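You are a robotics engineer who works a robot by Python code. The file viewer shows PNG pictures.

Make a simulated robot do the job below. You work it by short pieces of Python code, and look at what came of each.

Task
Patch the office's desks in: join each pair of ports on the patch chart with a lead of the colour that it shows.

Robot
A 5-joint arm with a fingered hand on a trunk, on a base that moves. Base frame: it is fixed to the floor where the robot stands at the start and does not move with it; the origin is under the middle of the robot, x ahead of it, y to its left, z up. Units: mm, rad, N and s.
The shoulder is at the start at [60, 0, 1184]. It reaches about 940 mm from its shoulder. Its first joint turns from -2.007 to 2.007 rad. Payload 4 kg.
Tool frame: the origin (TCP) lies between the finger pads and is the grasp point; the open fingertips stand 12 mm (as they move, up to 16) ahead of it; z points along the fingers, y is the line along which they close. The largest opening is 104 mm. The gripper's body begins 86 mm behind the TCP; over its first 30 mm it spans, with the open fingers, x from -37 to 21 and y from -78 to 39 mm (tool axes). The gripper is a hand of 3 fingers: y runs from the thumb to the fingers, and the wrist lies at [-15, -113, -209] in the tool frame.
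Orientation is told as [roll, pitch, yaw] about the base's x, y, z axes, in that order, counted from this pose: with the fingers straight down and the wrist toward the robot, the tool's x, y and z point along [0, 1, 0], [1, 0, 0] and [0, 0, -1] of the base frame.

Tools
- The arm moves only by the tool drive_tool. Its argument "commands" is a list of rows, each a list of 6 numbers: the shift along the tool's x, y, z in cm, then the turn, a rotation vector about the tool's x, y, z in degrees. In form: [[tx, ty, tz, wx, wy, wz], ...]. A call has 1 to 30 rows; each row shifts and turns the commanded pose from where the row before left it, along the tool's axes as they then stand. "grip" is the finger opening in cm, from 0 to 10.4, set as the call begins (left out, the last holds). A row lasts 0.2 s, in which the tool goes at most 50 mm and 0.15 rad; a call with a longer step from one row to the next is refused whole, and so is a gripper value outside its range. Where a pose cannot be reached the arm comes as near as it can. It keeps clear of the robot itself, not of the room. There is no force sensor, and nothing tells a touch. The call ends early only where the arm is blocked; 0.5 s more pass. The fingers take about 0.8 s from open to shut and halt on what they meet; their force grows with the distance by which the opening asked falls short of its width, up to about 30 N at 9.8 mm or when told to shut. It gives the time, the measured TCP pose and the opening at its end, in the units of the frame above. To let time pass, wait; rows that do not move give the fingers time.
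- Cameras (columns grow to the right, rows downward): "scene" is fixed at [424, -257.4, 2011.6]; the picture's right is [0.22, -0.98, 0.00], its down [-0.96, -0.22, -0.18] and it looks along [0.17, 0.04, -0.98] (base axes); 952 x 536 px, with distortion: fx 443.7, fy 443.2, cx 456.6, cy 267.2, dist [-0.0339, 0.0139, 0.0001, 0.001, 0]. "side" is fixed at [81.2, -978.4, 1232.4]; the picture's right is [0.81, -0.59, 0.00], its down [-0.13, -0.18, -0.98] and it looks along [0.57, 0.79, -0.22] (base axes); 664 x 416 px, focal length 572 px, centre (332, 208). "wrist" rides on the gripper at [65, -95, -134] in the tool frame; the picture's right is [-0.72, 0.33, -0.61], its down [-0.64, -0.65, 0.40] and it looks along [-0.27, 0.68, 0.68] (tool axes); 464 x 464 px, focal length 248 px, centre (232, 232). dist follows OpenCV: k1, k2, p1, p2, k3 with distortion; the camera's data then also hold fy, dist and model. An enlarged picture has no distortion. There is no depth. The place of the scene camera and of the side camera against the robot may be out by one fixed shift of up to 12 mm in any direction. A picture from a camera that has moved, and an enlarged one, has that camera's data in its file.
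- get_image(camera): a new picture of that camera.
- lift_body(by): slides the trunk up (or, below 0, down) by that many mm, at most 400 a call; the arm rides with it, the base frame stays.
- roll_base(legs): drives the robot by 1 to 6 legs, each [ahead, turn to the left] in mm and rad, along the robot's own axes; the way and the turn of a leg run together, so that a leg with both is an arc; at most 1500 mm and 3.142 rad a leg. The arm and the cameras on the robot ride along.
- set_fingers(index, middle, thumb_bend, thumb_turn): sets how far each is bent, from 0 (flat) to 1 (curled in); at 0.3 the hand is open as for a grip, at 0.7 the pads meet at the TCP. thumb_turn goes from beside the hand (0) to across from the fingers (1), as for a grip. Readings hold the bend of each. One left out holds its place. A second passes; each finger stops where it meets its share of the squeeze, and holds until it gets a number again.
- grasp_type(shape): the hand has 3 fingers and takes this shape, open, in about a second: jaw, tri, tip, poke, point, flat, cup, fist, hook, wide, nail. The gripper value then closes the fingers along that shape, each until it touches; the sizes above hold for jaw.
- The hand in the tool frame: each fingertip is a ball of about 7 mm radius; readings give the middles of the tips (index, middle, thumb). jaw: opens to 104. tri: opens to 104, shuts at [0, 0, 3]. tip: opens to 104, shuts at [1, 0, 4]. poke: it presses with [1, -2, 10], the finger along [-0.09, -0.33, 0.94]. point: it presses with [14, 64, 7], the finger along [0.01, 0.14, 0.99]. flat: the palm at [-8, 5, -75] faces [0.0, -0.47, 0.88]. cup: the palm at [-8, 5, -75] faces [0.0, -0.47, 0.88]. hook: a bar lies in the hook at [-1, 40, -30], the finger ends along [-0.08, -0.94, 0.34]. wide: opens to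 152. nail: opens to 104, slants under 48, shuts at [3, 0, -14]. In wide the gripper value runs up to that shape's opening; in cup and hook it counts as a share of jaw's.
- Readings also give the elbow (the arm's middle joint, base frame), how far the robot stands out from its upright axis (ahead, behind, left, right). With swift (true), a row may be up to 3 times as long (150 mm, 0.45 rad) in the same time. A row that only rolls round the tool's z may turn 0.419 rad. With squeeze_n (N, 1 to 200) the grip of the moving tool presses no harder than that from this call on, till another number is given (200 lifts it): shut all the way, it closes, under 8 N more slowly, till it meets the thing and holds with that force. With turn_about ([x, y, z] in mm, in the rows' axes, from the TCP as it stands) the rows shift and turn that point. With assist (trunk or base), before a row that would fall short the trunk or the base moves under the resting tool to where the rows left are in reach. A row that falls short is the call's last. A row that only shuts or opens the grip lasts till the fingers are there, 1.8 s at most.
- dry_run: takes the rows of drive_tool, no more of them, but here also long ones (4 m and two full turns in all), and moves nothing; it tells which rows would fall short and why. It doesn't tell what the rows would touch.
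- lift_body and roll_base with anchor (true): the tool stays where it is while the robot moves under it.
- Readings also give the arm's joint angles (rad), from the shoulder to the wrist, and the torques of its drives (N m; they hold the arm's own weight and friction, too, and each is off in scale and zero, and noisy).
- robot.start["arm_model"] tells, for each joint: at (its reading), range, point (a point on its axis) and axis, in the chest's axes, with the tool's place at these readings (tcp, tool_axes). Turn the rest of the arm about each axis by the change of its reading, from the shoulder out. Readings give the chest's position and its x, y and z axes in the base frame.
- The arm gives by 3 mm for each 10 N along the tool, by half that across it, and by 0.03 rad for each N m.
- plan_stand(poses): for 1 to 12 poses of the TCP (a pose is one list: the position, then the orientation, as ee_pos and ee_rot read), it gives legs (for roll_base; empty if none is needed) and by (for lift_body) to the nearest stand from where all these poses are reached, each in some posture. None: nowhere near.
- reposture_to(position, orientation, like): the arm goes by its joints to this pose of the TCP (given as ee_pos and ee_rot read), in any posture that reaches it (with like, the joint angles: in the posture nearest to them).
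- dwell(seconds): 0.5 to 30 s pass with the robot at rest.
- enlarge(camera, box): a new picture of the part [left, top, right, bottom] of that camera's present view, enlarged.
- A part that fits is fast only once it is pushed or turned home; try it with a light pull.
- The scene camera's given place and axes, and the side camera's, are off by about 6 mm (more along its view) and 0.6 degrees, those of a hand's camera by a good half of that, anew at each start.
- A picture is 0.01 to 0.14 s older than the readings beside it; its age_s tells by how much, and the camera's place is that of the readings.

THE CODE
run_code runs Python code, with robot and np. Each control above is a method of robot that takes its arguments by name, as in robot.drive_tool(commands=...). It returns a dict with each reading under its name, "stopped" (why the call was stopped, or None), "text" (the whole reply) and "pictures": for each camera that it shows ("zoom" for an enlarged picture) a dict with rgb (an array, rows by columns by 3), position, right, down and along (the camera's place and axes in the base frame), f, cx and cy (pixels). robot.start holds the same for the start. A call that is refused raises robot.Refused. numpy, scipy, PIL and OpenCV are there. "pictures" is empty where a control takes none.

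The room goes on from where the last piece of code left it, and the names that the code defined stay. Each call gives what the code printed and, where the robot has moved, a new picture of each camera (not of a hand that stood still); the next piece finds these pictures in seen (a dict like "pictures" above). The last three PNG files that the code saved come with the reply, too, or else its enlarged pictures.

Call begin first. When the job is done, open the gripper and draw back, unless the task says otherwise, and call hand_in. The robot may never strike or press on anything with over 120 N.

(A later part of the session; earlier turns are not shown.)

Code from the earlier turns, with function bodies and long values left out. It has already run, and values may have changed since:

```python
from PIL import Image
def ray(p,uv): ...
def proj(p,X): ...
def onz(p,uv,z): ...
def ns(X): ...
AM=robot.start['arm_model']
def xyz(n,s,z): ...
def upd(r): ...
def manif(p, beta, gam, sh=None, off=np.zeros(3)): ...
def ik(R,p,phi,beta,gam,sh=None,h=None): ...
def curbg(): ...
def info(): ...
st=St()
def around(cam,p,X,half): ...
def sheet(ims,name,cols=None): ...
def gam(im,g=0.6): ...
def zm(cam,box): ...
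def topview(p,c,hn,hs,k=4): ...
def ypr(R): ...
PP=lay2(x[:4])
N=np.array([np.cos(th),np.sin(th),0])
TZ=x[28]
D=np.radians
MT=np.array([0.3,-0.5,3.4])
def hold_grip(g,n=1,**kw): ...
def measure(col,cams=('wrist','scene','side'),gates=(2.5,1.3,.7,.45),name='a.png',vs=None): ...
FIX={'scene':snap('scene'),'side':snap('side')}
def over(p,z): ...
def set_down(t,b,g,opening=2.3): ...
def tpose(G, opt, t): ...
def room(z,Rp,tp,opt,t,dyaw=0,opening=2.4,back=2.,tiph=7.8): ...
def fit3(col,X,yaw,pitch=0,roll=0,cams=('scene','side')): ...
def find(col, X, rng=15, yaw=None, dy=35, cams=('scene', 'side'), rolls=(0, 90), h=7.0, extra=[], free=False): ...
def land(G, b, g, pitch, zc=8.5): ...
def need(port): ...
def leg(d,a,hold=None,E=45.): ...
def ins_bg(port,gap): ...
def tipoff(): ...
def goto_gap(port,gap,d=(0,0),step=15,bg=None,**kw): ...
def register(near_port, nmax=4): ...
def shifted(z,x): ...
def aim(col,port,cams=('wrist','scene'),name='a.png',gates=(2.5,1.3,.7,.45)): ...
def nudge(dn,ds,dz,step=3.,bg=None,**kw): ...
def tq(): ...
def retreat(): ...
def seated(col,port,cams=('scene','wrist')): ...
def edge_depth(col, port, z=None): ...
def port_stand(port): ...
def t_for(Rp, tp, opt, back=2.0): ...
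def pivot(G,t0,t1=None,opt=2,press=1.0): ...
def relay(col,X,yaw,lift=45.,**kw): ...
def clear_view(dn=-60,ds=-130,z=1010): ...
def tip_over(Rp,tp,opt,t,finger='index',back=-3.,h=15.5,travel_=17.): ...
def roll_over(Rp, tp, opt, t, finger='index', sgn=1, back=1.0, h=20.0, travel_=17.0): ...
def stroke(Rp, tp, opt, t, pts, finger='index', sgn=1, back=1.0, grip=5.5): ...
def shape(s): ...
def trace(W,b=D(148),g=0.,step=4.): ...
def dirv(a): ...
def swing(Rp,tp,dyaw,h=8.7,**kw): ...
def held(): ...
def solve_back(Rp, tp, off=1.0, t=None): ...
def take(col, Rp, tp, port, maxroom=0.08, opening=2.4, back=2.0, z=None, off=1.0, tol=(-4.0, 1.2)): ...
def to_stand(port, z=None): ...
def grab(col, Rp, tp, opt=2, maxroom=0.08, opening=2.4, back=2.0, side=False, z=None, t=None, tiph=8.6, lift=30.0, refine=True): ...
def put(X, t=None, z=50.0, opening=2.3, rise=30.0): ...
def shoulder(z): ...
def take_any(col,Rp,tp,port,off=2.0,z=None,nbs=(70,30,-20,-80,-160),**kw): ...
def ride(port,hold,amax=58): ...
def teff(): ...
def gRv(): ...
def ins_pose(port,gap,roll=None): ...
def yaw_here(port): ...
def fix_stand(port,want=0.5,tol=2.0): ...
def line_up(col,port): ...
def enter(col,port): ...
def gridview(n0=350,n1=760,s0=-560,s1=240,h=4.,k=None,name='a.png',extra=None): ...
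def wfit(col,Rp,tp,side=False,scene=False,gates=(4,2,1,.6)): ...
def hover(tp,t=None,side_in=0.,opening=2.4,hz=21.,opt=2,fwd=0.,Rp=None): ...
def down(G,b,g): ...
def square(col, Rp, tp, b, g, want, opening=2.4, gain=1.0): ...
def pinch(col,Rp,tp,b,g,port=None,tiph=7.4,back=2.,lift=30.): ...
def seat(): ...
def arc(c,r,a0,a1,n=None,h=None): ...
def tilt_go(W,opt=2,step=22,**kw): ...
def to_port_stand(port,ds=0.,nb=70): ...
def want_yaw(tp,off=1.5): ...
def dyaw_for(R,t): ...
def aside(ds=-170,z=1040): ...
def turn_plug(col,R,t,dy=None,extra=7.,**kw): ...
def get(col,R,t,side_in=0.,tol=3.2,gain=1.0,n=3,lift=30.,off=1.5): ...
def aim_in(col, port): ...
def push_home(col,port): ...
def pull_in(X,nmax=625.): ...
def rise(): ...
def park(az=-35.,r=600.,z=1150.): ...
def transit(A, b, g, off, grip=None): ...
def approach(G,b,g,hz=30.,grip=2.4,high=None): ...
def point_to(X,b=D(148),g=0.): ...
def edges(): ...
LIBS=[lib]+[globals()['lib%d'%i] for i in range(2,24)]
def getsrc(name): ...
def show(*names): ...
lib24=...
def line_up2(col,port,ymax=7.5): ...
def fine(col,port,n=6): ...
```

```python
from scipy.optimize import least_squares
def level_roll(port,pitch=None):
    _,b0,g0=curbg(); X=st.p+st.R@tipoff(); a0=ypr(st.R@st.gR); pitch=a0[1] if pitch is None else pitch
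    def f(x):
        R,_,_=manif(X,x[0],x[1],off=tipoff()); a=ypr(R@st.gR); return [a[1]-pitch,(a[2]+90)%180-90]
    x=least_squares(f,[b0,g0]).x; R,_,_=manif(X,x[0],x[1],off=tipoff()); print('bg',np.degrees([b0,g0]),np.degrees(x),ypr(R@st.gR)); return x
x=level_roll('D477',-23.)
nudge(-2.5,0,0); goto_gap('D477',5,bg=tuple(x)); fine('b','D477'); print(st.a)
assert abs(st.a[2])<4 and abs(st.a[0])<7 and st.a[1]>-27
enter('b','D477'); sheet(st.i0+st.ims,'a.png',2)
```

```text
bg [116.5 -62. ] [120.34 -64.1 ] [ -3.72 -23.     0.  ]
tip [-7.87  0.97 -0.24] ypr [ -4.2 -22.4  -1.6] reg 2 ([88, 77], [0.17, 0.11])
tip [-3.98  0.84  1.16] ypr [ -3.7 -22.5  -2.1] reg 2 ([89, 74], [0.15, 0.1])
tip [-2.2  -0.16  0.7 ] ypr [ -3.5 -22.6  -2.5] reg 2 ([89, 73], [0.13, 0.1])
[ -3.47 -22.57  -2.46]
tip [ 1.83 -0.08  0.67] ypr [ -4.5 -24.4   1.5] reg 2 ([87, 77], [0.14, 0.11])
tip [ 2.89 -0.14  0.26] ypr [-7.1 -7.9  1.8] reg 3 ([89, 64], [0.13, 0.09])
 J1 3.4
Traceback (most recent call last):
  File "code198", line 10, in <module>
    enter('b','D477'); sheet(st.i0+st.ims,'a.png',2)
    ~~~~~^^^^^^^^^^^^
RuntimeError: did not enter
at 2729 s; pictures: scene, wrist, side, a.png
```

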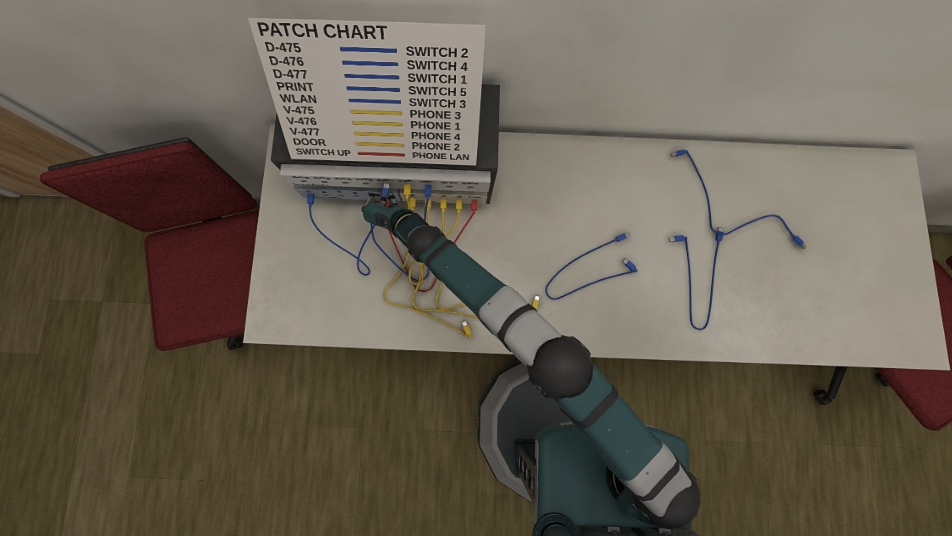

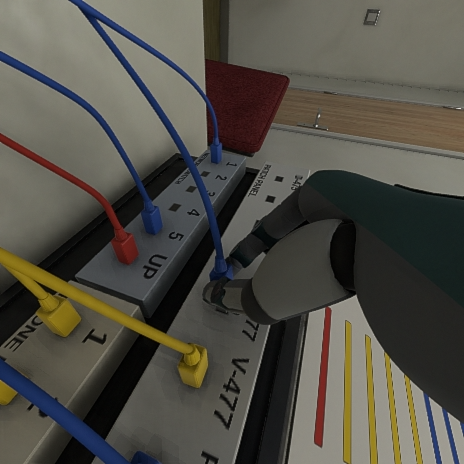

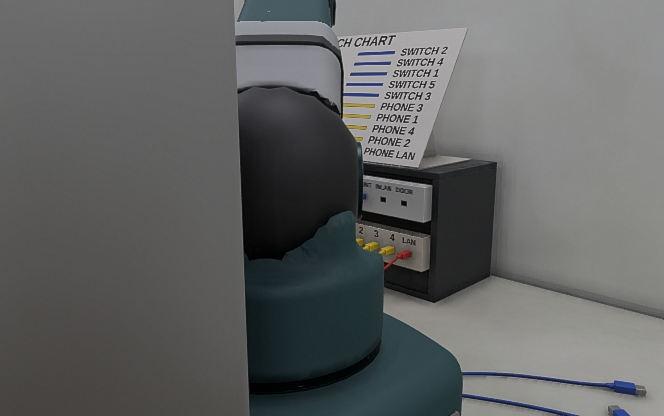

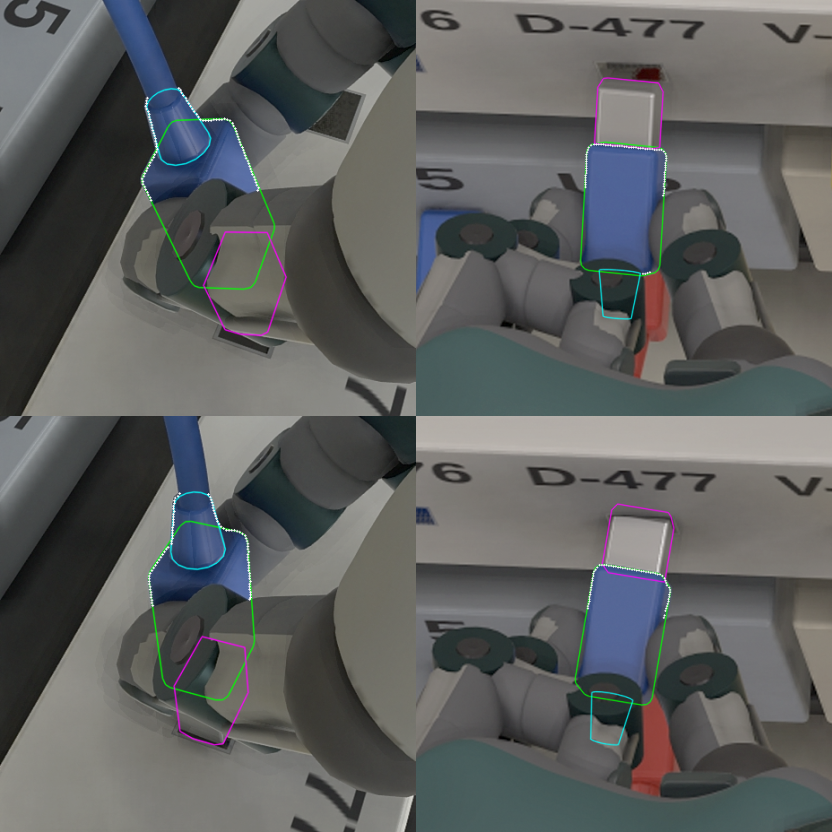

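```python
c=ns(st.plug[1]-PP['D477']); print(c)
nudge(1.0,-c[1]*0.8,-c[2]*0.9,step=1.5); e,a=aim('b','D477',gates=(3,1.5,.8,.45)); print(ns(st.plug[1]-PP['D477']),' J1 %.1f'%(tq()[0]-st.q0)); st.e=e
```

```text
[-22.67   3.06  -3.3 ]
tip [ 3.7  -0.49  0.28] ypr [-5.6 -3.   0.8] reg 3 ([87, 66], [0.11, 0.08])
[-22.14   2.03  -1.1 ]  J1 4.7
at 2730 s; pictures: scene, wrist, side, a.png
```

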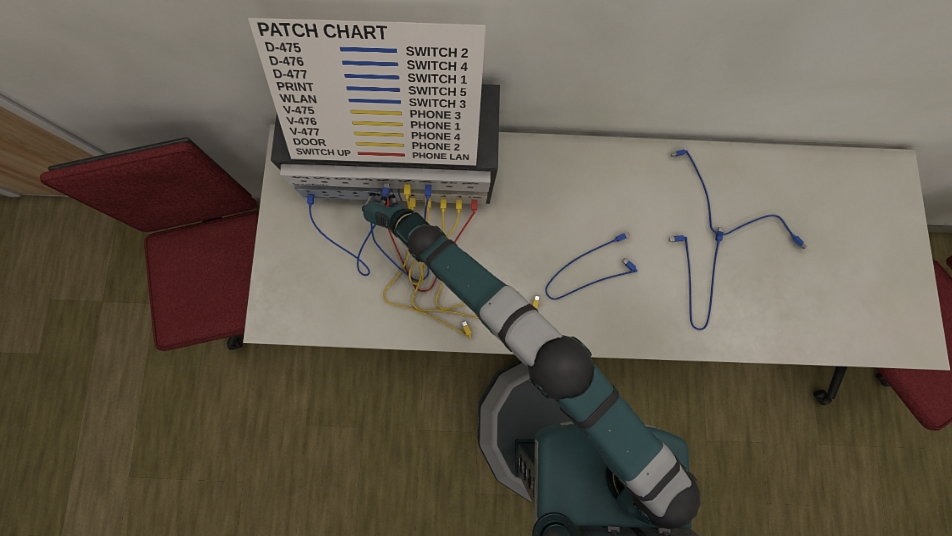

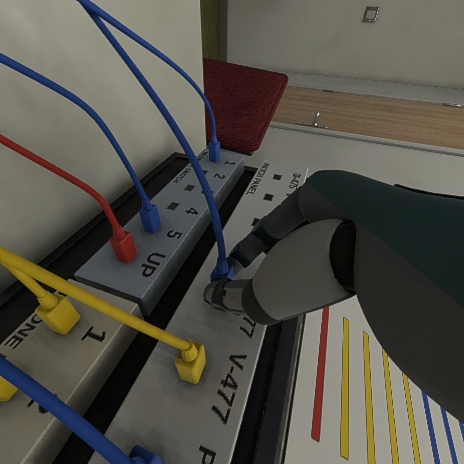

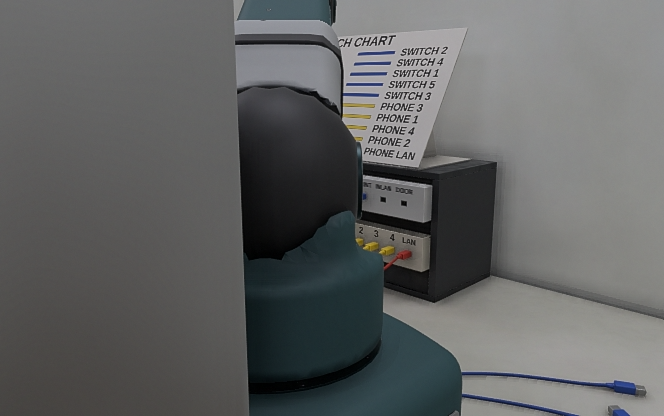

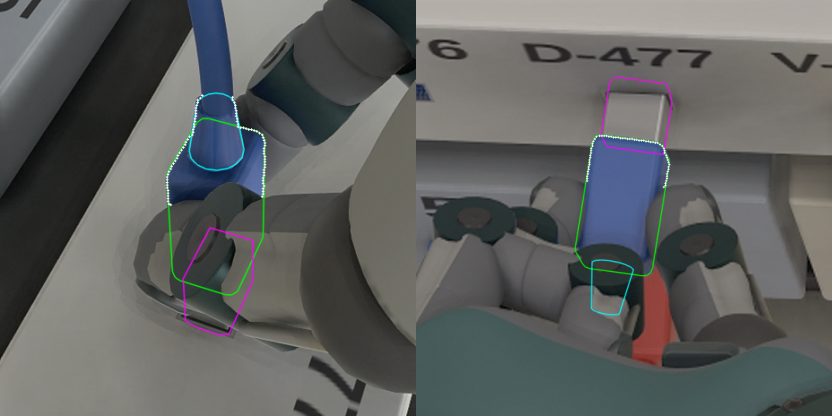

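```python
for i in range(2):
    c=np.clip(ns(st.plug[1]-PP['D477']),-1.5,1.5)
    nudge(2.5,-c[1]*0.8,-c[2]*0.6,step=1.2); e,a=aim('b','D477',gates=(2.5,1.3,.7,.45)); f=tq()[0]-st.q0; print(ns(st.plug[1]-PP['D477']),' J1 %.1f'%f); st.e=e
    if f>9: break
```

```text
tip [ 6.39 -0.79  0.57] ypr [-4.3 -0.2 -0.6] reg 3 ([84, 65], [0.14, 0.1])
[-19.54   1.14   0.49]  J1 4.6
tip [ 7.24 -0.58  0.46] ypr [-3.3 -1.  -0.7] reg 3 ([84, 63], [0.12, 0.08])
[-18.71   0.93   0.02]  J1 5.9
at 2731 s; pictures: scene, wrist, side, a.png
```

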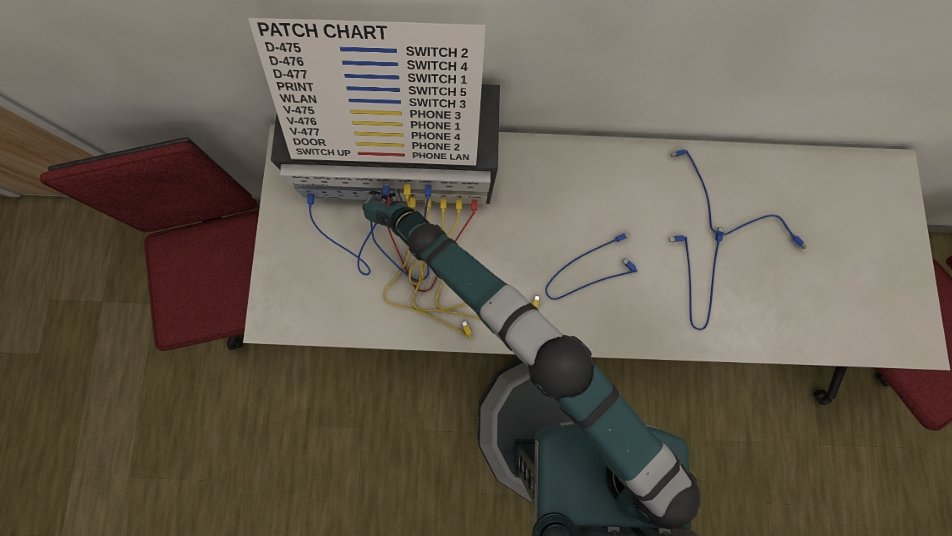

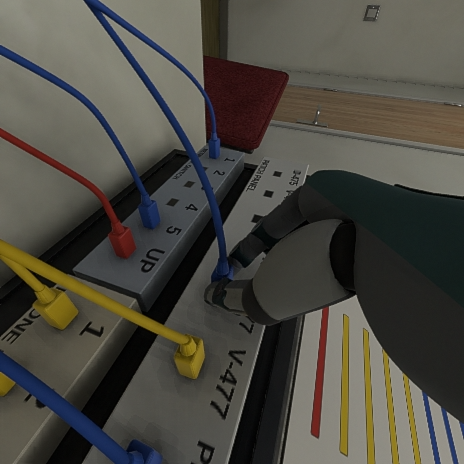

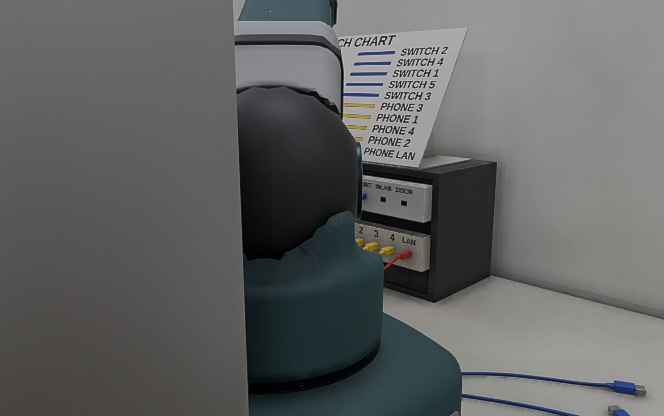

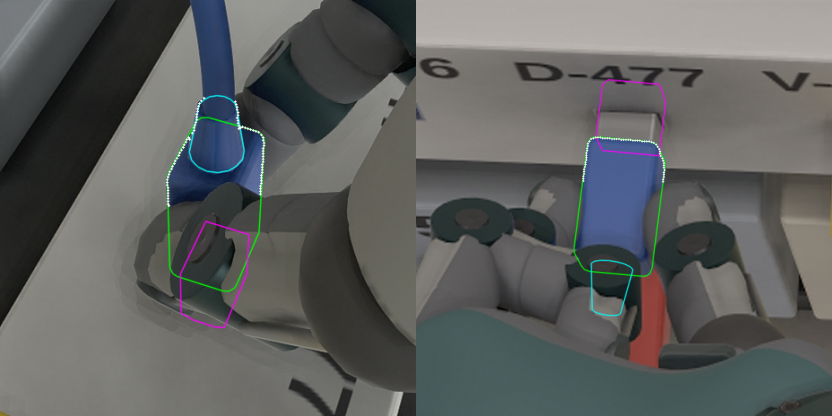

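```python
push_home('b','D477'); park(10,560,1120); edges(); o=gridview(370,780,-600,240,name='b.png')
```

```text
tip [11.87 -0.31 -0.11] ypr [-1.   1.4 -0.4] reg 3 ([82, 69], [0.13, 0.11])
 J1 8.4 edge -1.5
tip [13.37 -0.58  0.28] ypr [-1.2  0.2 -0.8] reg 4 ([78, 70], [0.14, 0.12])
 J1 10.4 edge -0.0
 pull J1 0.4 edge -0.1
D477 edge after release -0.1
{'D477': -0.1, 'V477': 0.1, 'PRINT': -0.0, 'S1': 0.1, 'S5': -0.0, 'UP': -2.0, 'P1': 0.1, 'P2': -12.0, 'P3': 0.2, 'P4': -0.0, 'LAN': 0.1}
at 2746 s; pictures: scene, wrist, side, a.png, b.png
```

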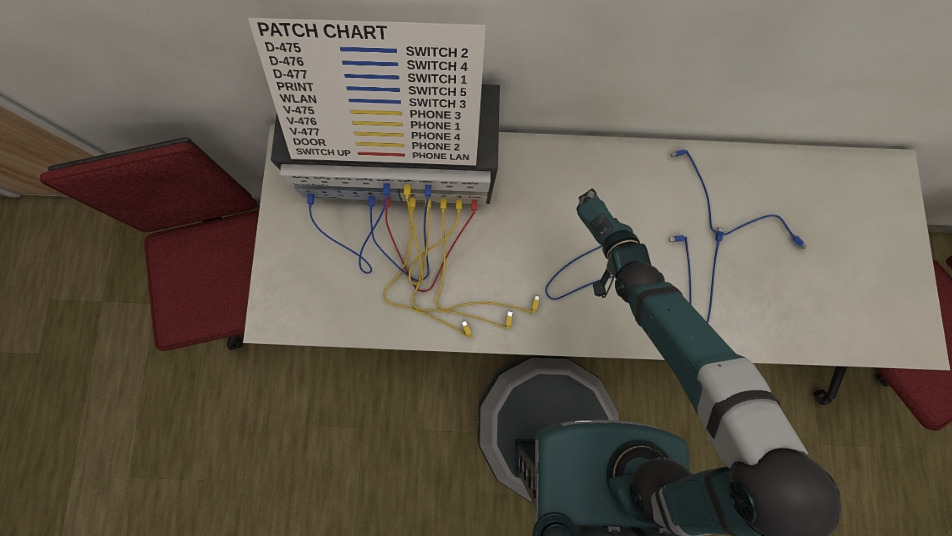

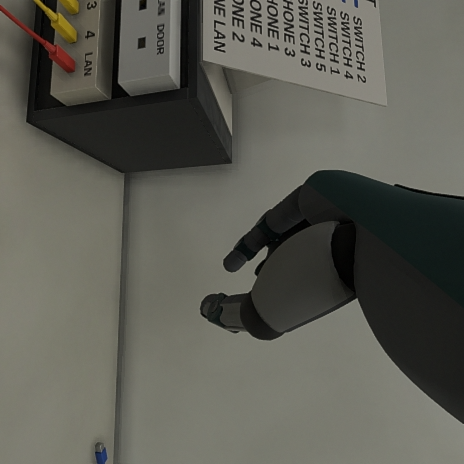

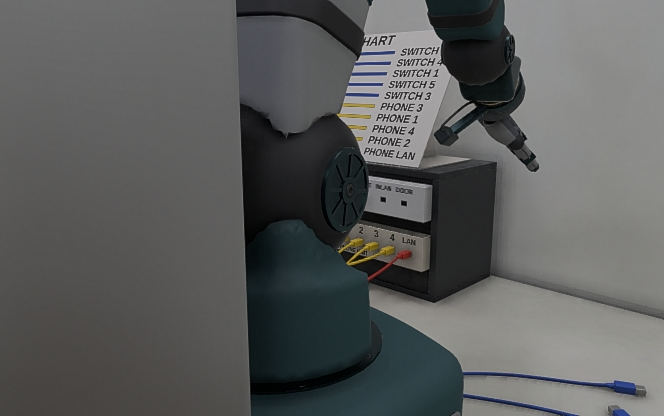

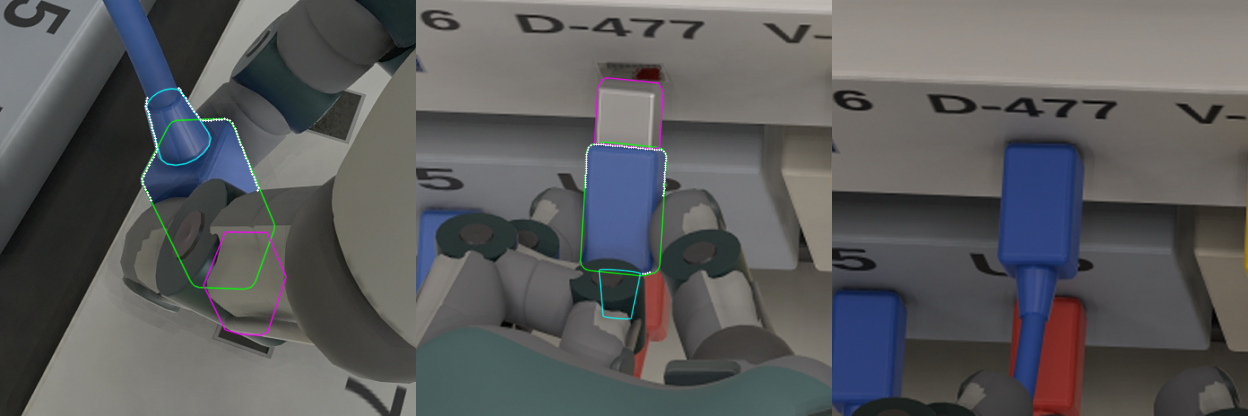

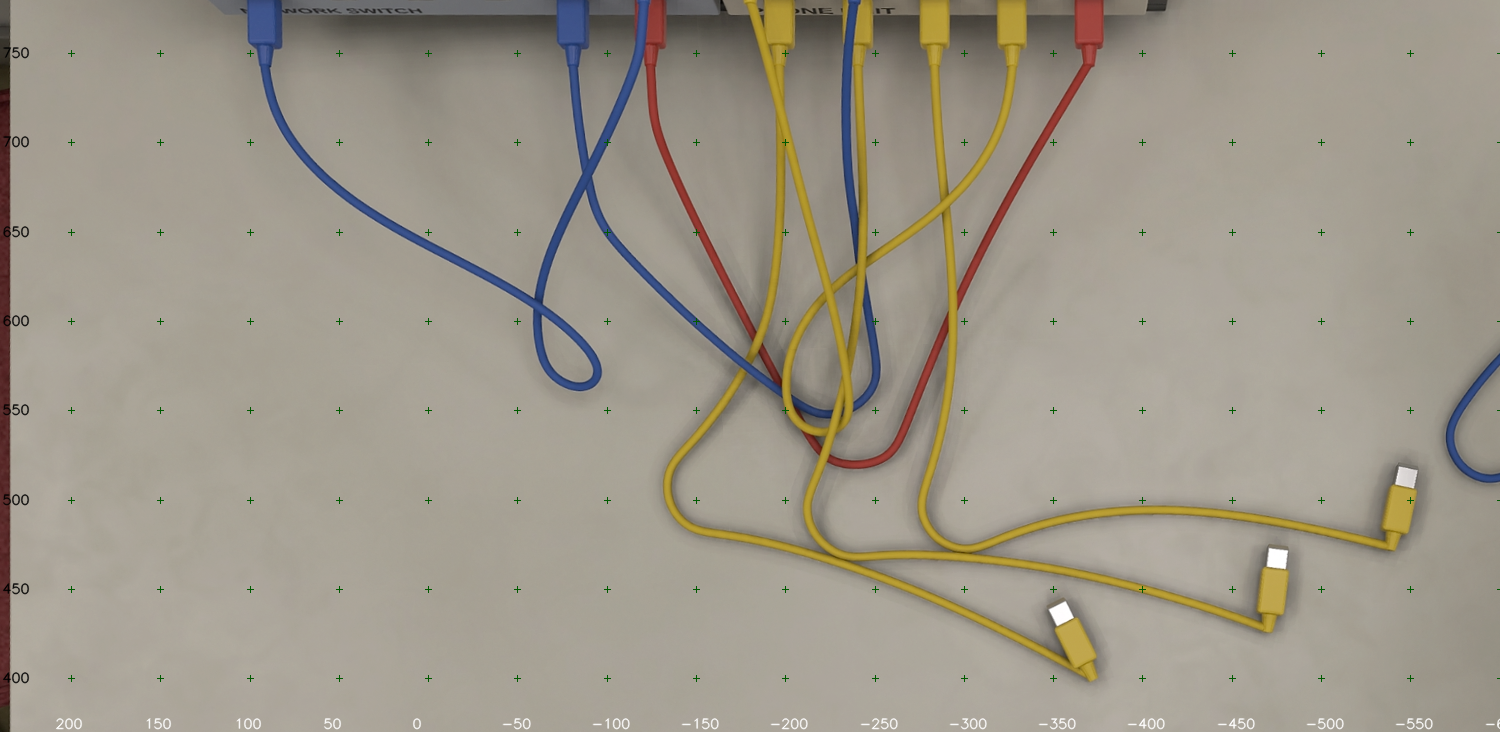

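```python
to_port_stand('S2'); park(-45,600,1150)
o=gridview(370,1000,-1400,-450,name='a.png')
z=zm('side',(220,160,440,330)); Image.fromarray(z['rgb']).resize((1328,int(1328*z['rgb'].shape[0]/z['rgb'].shape[1]))).save('b.png')
```

```text
base [  70.78 -540.46    0.  ]
at 2766 s; pictures: scene, wrist, side, a.png, b.png
```

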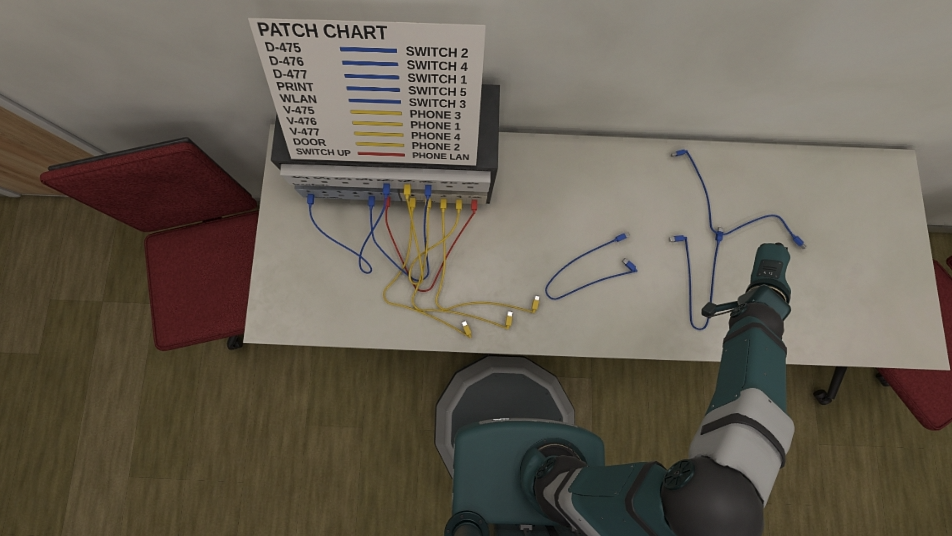

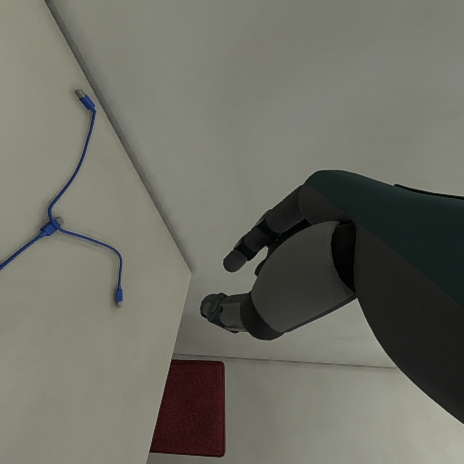

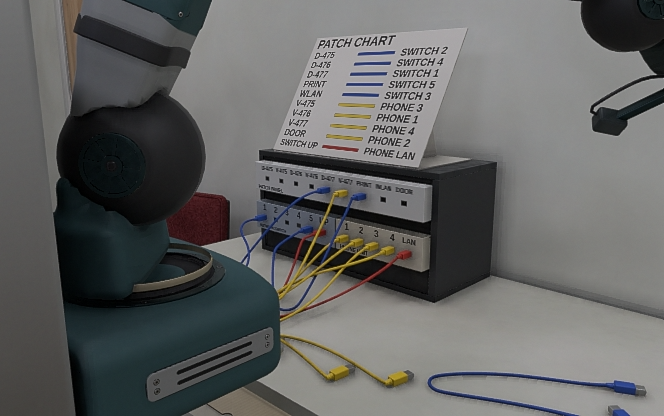

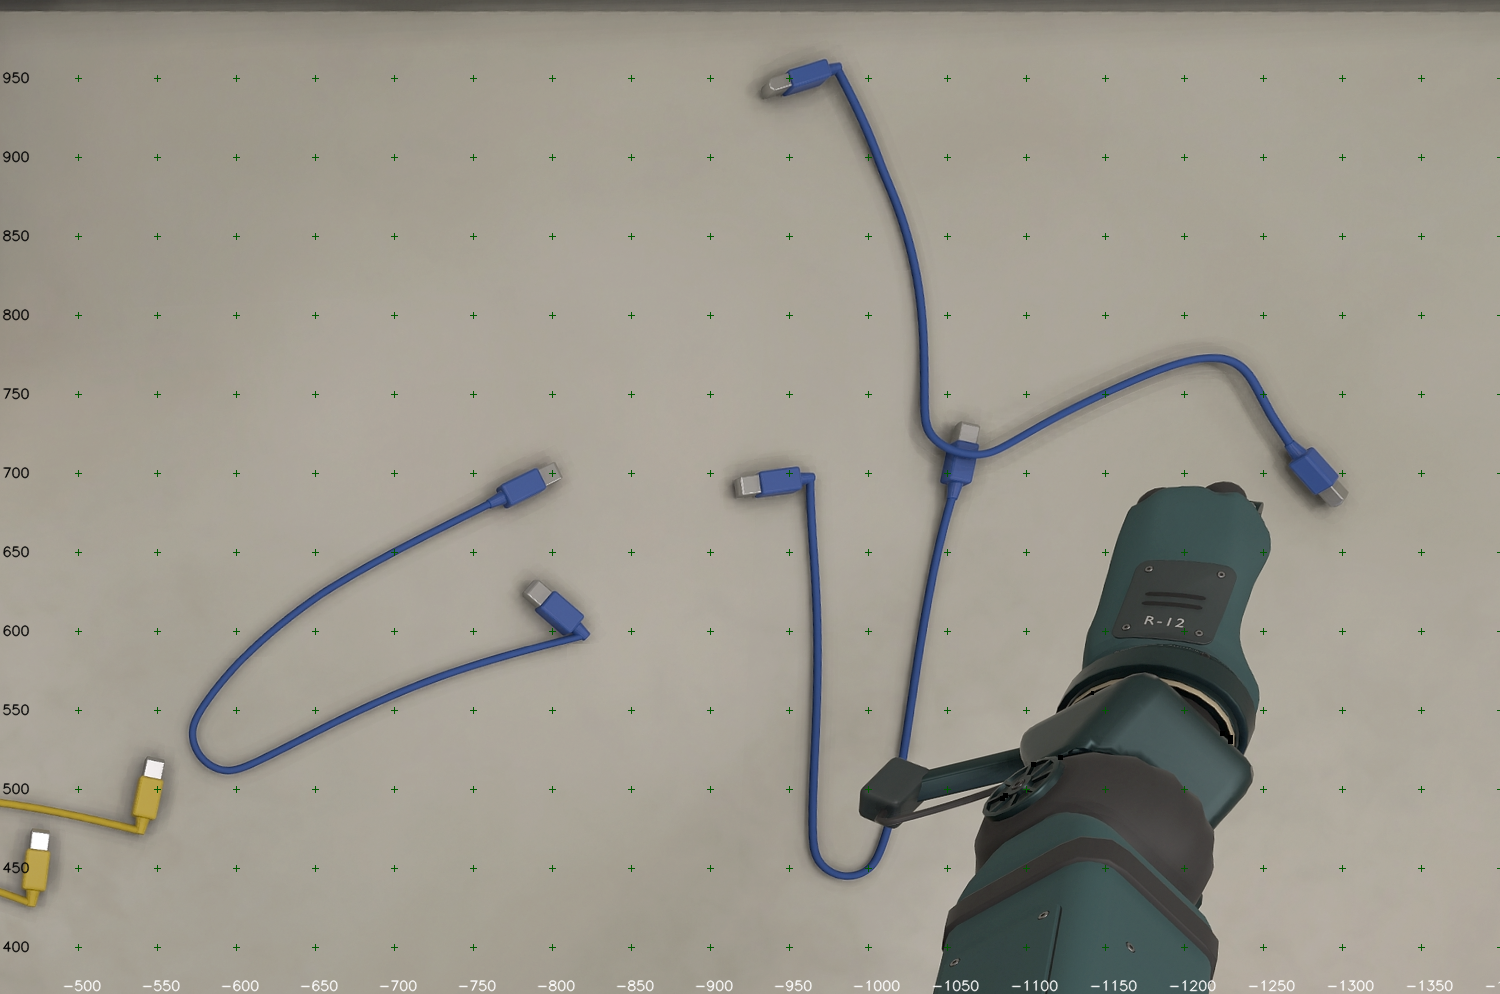

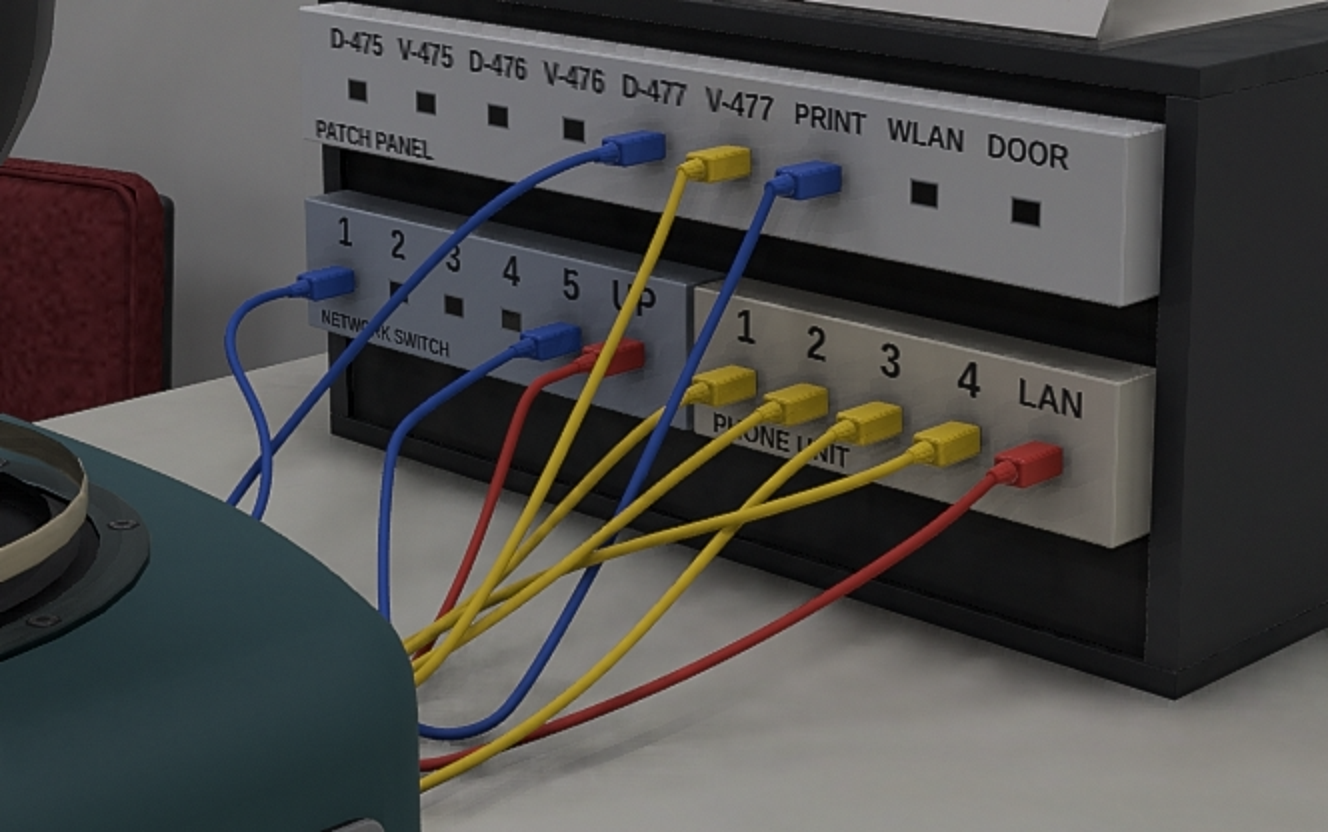

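```python
show('ray','proj','tri')
def curve3(gpts,poly,zs,k):
    poly=np.array(poly,float)/k; P=np.vstack([np.linspace(poly[i],poly[i+1],20) for i in range(len(poly)-1)]); C=np.array(FIX['scene']['position']); out=[]
    for n,s in gpts:
        X0=xyz(n,s,TZ+4); L=np.array([X0+(C-X0)*(h-4)/(C[2]-X0[2]) for h in np.arange(0,220.)]); uv=proj(zs,L); d=np.linalg.norm(uv[:,None]-P[None],axis=2).min(1); i=d.argmin(); out.append(np.r_[ns(L[i])-[0,0,TZ],d[i]])
    return np.round(out)
k=1328/z['rgb'].shape[1]
print(curve3([(750,-120),(725,-110),(700,-98),(680,-88),(650,-74),(610,-62)],[(602,155),(560,168),(500,202),(450,245),(400,295),(340,365),(275,445),(228,503)],z,k))
print(curve3([(725,88),(700,76),(675,50),(645,0),(620,-45)],[(290,291),(255,302),(233,330),(233,360),(255,410),(267,460),(258,515)],z,k))
```

```text
ray ??
proj ??
tri ??
[[ 693. -152.  186.    1.]
 [ 674. -142.  176.    0.]
 [ 658. -128.  159.    0.]
 [ 645. -116.  141.    0.]
 [ 625.  -97.  110.    1.]
 [ 597.  -77.   70.    0.]]
[[698.  56.  95.   0.]
 [676.  47.  90.   0.]
 [654.  24.  86.   0.]
 [628. -21.  78.   0.]
 [608. -59.  63.   0.]]
at 2766 s; pictures: none, as the robot has not moved
```

```python
shoulder(1130)
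R,t=find('b',xyz(690,-780,TZ+6),rng=12,yaw=-63,dy=20,cams=('scene','side'),rolls=(0,90)); print(want_yaw(t))
get('b',R,t)
```

```text
found b [ 690.4  -779.37  825.64] ypr [-63.61   0.36   1.36] det 0.93 n [150, 315] score 422
-62.60746379634267
hand yaw -64.1
wfit [ 691.6  -779.89  825.73] [-64.23  -0.1   -0.68] [171]
down err [ 0.11 -0.74 -0.24]
plug [ 691.6 -778.4  854.1] ypr [-64.3  -0.8  -1.4] in tool [1.  0.1 5. ] ([94, 53], [0.15, 0.27])
seat: along -1.1, over the middle 0.7, skew -0.3, t_eff 51.3
at 2778 s; pictures: scene, wrist, side, b.png
```

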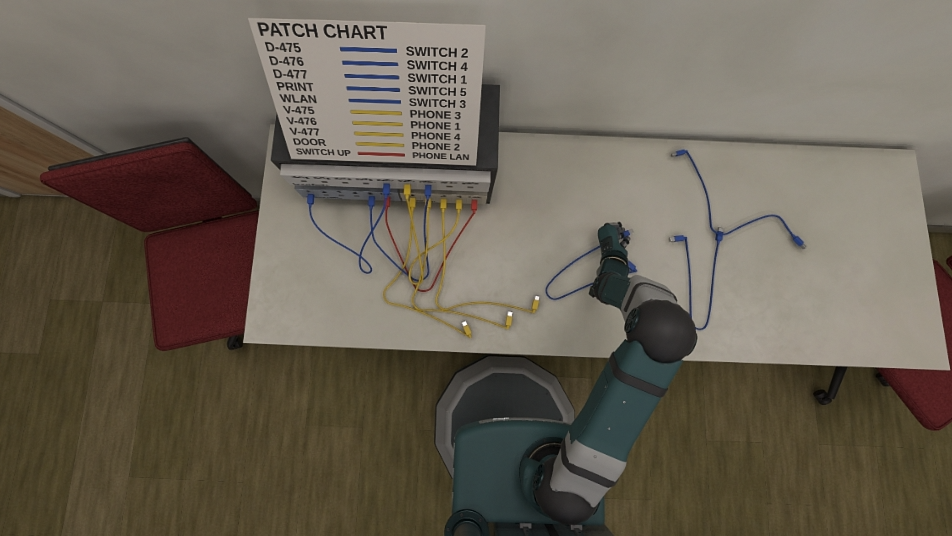

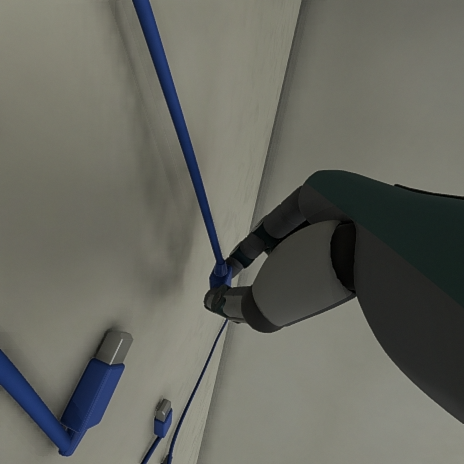

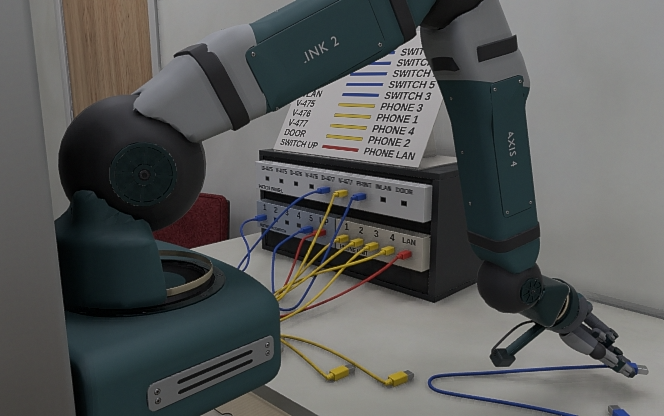

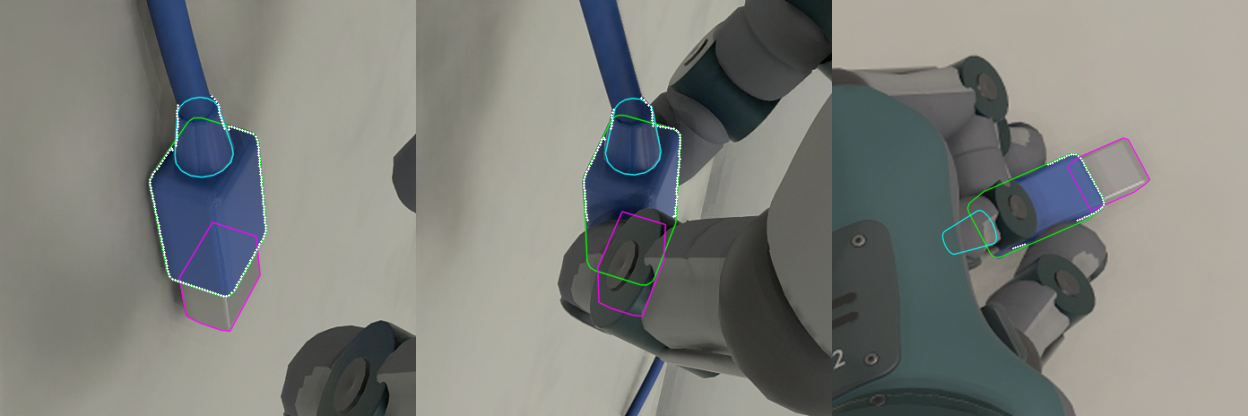

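```python
hold_grip(0,1,squeeze_n=15)
tilt_go([(690,-778,110,66)]); shoulder(1200)
tilt_go([(680,-765,210,86),(665,-745,330,103),(650,-730,480,112),(630,-720,700,118)],step=30); assert held()
measure('b',cams=('wrist','scene'),name='b.png',gates=(4,2,1,.5)); seat(); info()
```

```text
plug [ 628.7 -721.1 1520.1] ypr [-57.  -68.5   0.9] in tool [ 1.4 -0.6  4.4] ([67, 151], [0.19, 0.16])
seat: along 0.0, over the middle 1.5, skew -0.3, t_eff 49.6
t 2786.5 tcp(nsz) [ 626.65 -716.96 1519.2 ] phi,beta,gam [  -5.32   67.8  -107.66] base [  69.56 -541.66 1197.7 ] h 10.2 open 10.3 q [ 0.27 -0.21  2.18 -0.79 -1.88]
at 2787 s; pictures: scene, wrist, side, b.png
```

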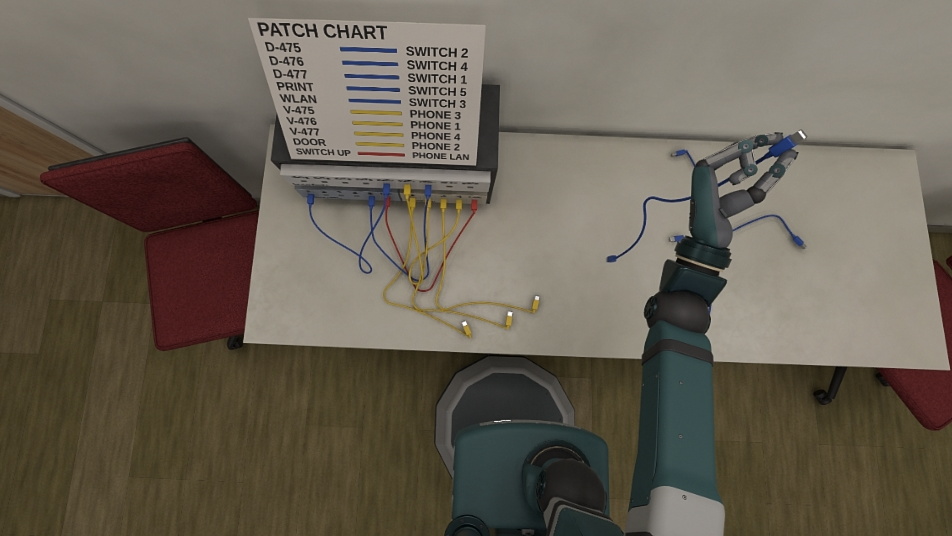

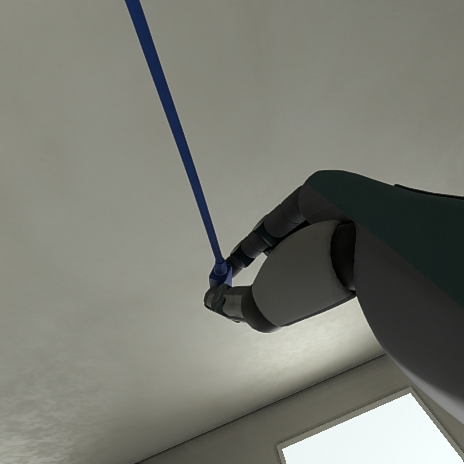

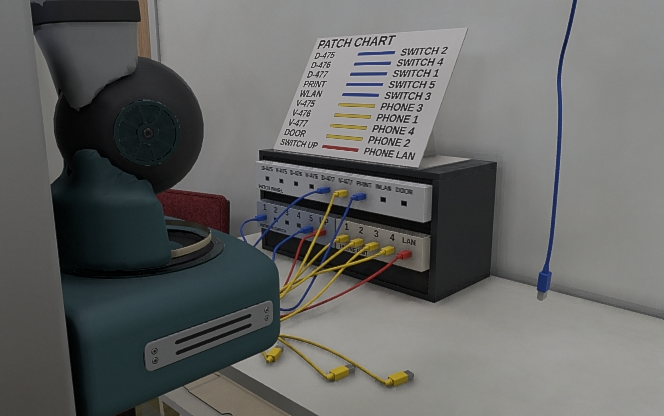

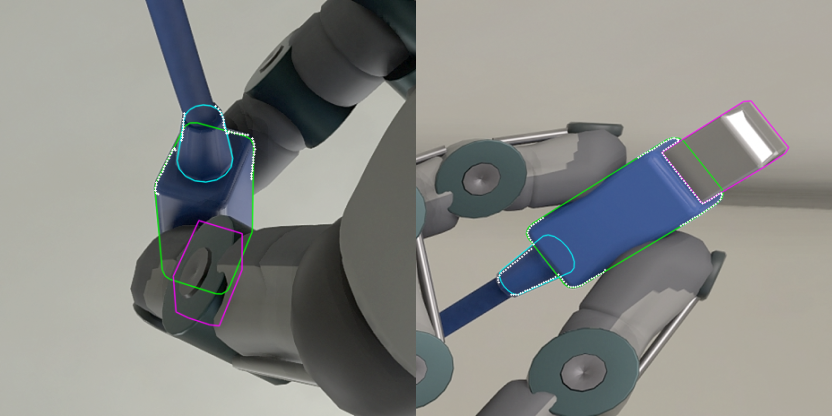

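```python
def tri2(u1,u2):
    A=np.zeros((3,3)); B=np.zeros(3)
    for c,u in (('scene',u1),('side',u2)):
        r_=ray(FIX[c],np.array(u,float)); o=np.array(FIX[c]['position']); d=np.array(r_[1] if isinstance(r_,tuple) else r_).reshape(3); d=d/np.linalg.norm(d); P=np.eye(3)-np.outer(d,d); A+=P; B+=P@o
    return np.linalg.solve(A,B)
X=tri2((609,259),(542,299)); print(ns(X)-[0,0,TZ], ns(X-(st.p+st.R@MT)))
tilt_go([(600,-560,720,118),(555,-400,720,118),(520,-250,720,118),(490,-110,700,118)],step=22); assert held()
upd(robot.dwell(seconds=1.5))
```

```text
[ 598.34 -696.66  138.62] [ -29.66   23.17 -562.01]
Traceback (most recent call last):
  File "code206", line 7, in <module>
    tilt_go([(600,-560,720,118),(555,-400,720,118),(520,-250,720,118),(490,-110,700,118)],step=22); assert held()
    ~~~~~~~^^^^^^^^^^^^^^^^^^^^^^^^^^^^^^^^^^^^^^^^^^^^^^^^^^^^^^^^^^^^^^^^^^^^^^^^^^^^^^^^^^^^^^^
RuntimeError: out of reach at [ 613.84 -646.12 1527.81] q=[ 0.14 -0.32  0.    2.25  0.   -0.74 -1.88] D=368
at 2787 s; pictures: none, as the robot has not moved
```

```python
print(np.round(AM['range'],2))
for shz in (1200,1260,1320,1380):
    for h in (640,680,720):
        o=[]
        for tt in (105,118):
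            for r in range(380,700,10):
                X=over(st.sh+r*N,TZ+h); b,g,y=tpose(X,2,tt); R_,p_,phi=manif(X,b,g,off=MT); q,ok,Dd=ik(R_,p_,phi,b,g,sh=over(st.sh,shz))
                if ok: o.append(r); break
        print(shz,h,o)
```

```text
[[-1.95  1.95]
 [-0.31  2.71]
 [ 0.    0.  ]
 [ 0.03  2.57]
 [ 0.    0.  ]
 [-2.01  2.01]
 [-3.    3.  ]]
1200 640 [510, 480]
1200 680 [520, 500]
1200 720 [530, 510]
1260 640 [480, 470]
1260 680 [500, 470]
1260 720 [520, 490]
1320 640 [490, 490]
1320 680 [470, 480]
1320 720 [490, 460]
1380 640 [510, 500]
1380 680 [500, 500]
1380 720 [480, 490]
at 2787 s; pictures: none, as the robot has not moved
```

```python
shoulder(1285)
tilt_go([(630,-560,690,118),(610,-420,690,118),(570,-300,690,118),(520,-190,690,118),(505,-90,670,118)],step=22); assert held()
upd(robot.dwell(seconds=1.5))
```

```text
at 2799 s; pictures: scene, wrist, side
```

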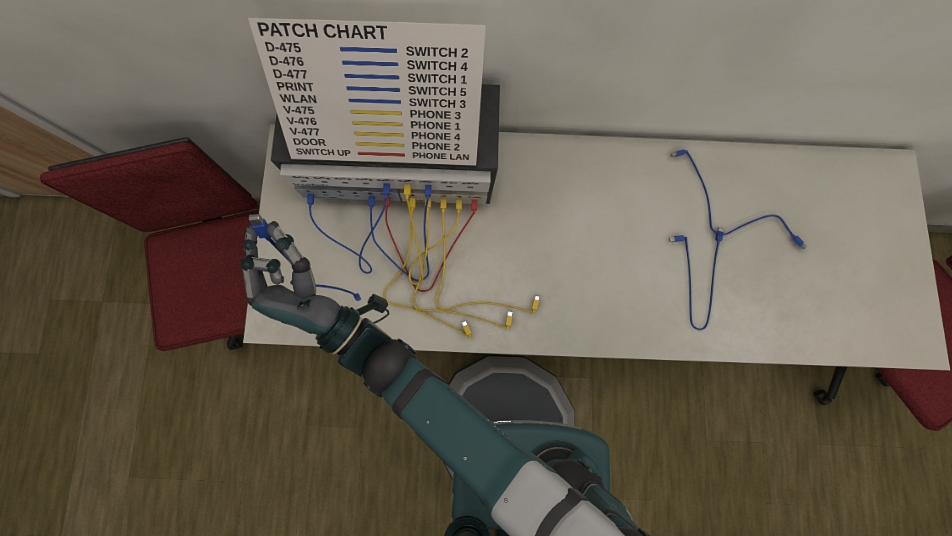

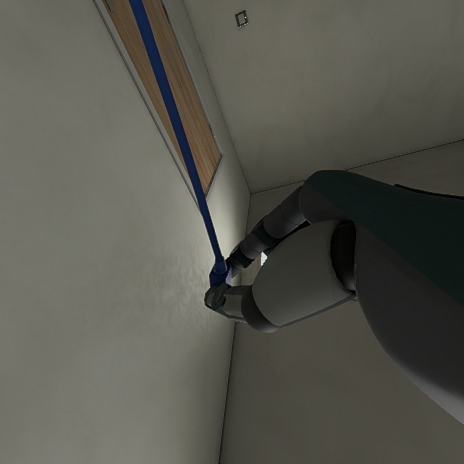

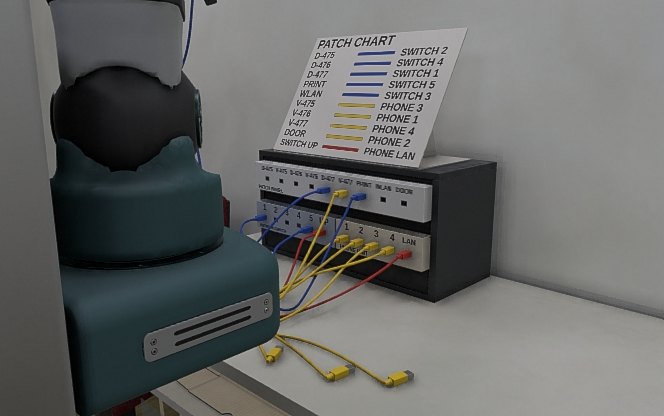

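```python
X=onz(FIX['scene'],np.array([358,298.]),TZ+125); print(ns(X))
z=around('scene',FIX['scene'],X,40); im=topview(z,X,35,55,10); Image.fromarray(gam(im,0.7)).save('a.png')
```

```text
[481.46 -91.6  944.91]
at 2801 s; pictures: a.png
```

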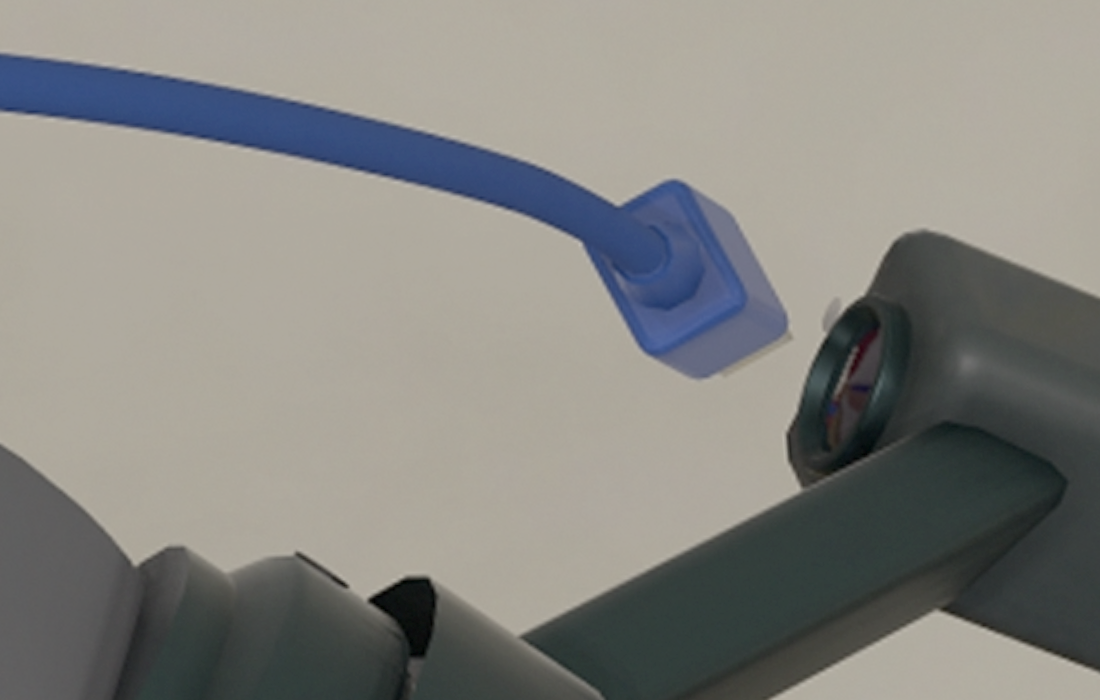

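```python
tilt_go([(533,-83,600,118)],step=15); upd(robot.dwell(seconds=1))
tilt_go([(533,-83,563,118)],step=8)
tilt_go([(510,-42,540,118),(490,-5,505,116),(460,60,435,110),(465,105,370,102)],step=12); assert held()
o=gridview(330,780,-300,260,name='a.png')
```

```text
at 2811 s; pictures: scene, wrist, side, a.png
```

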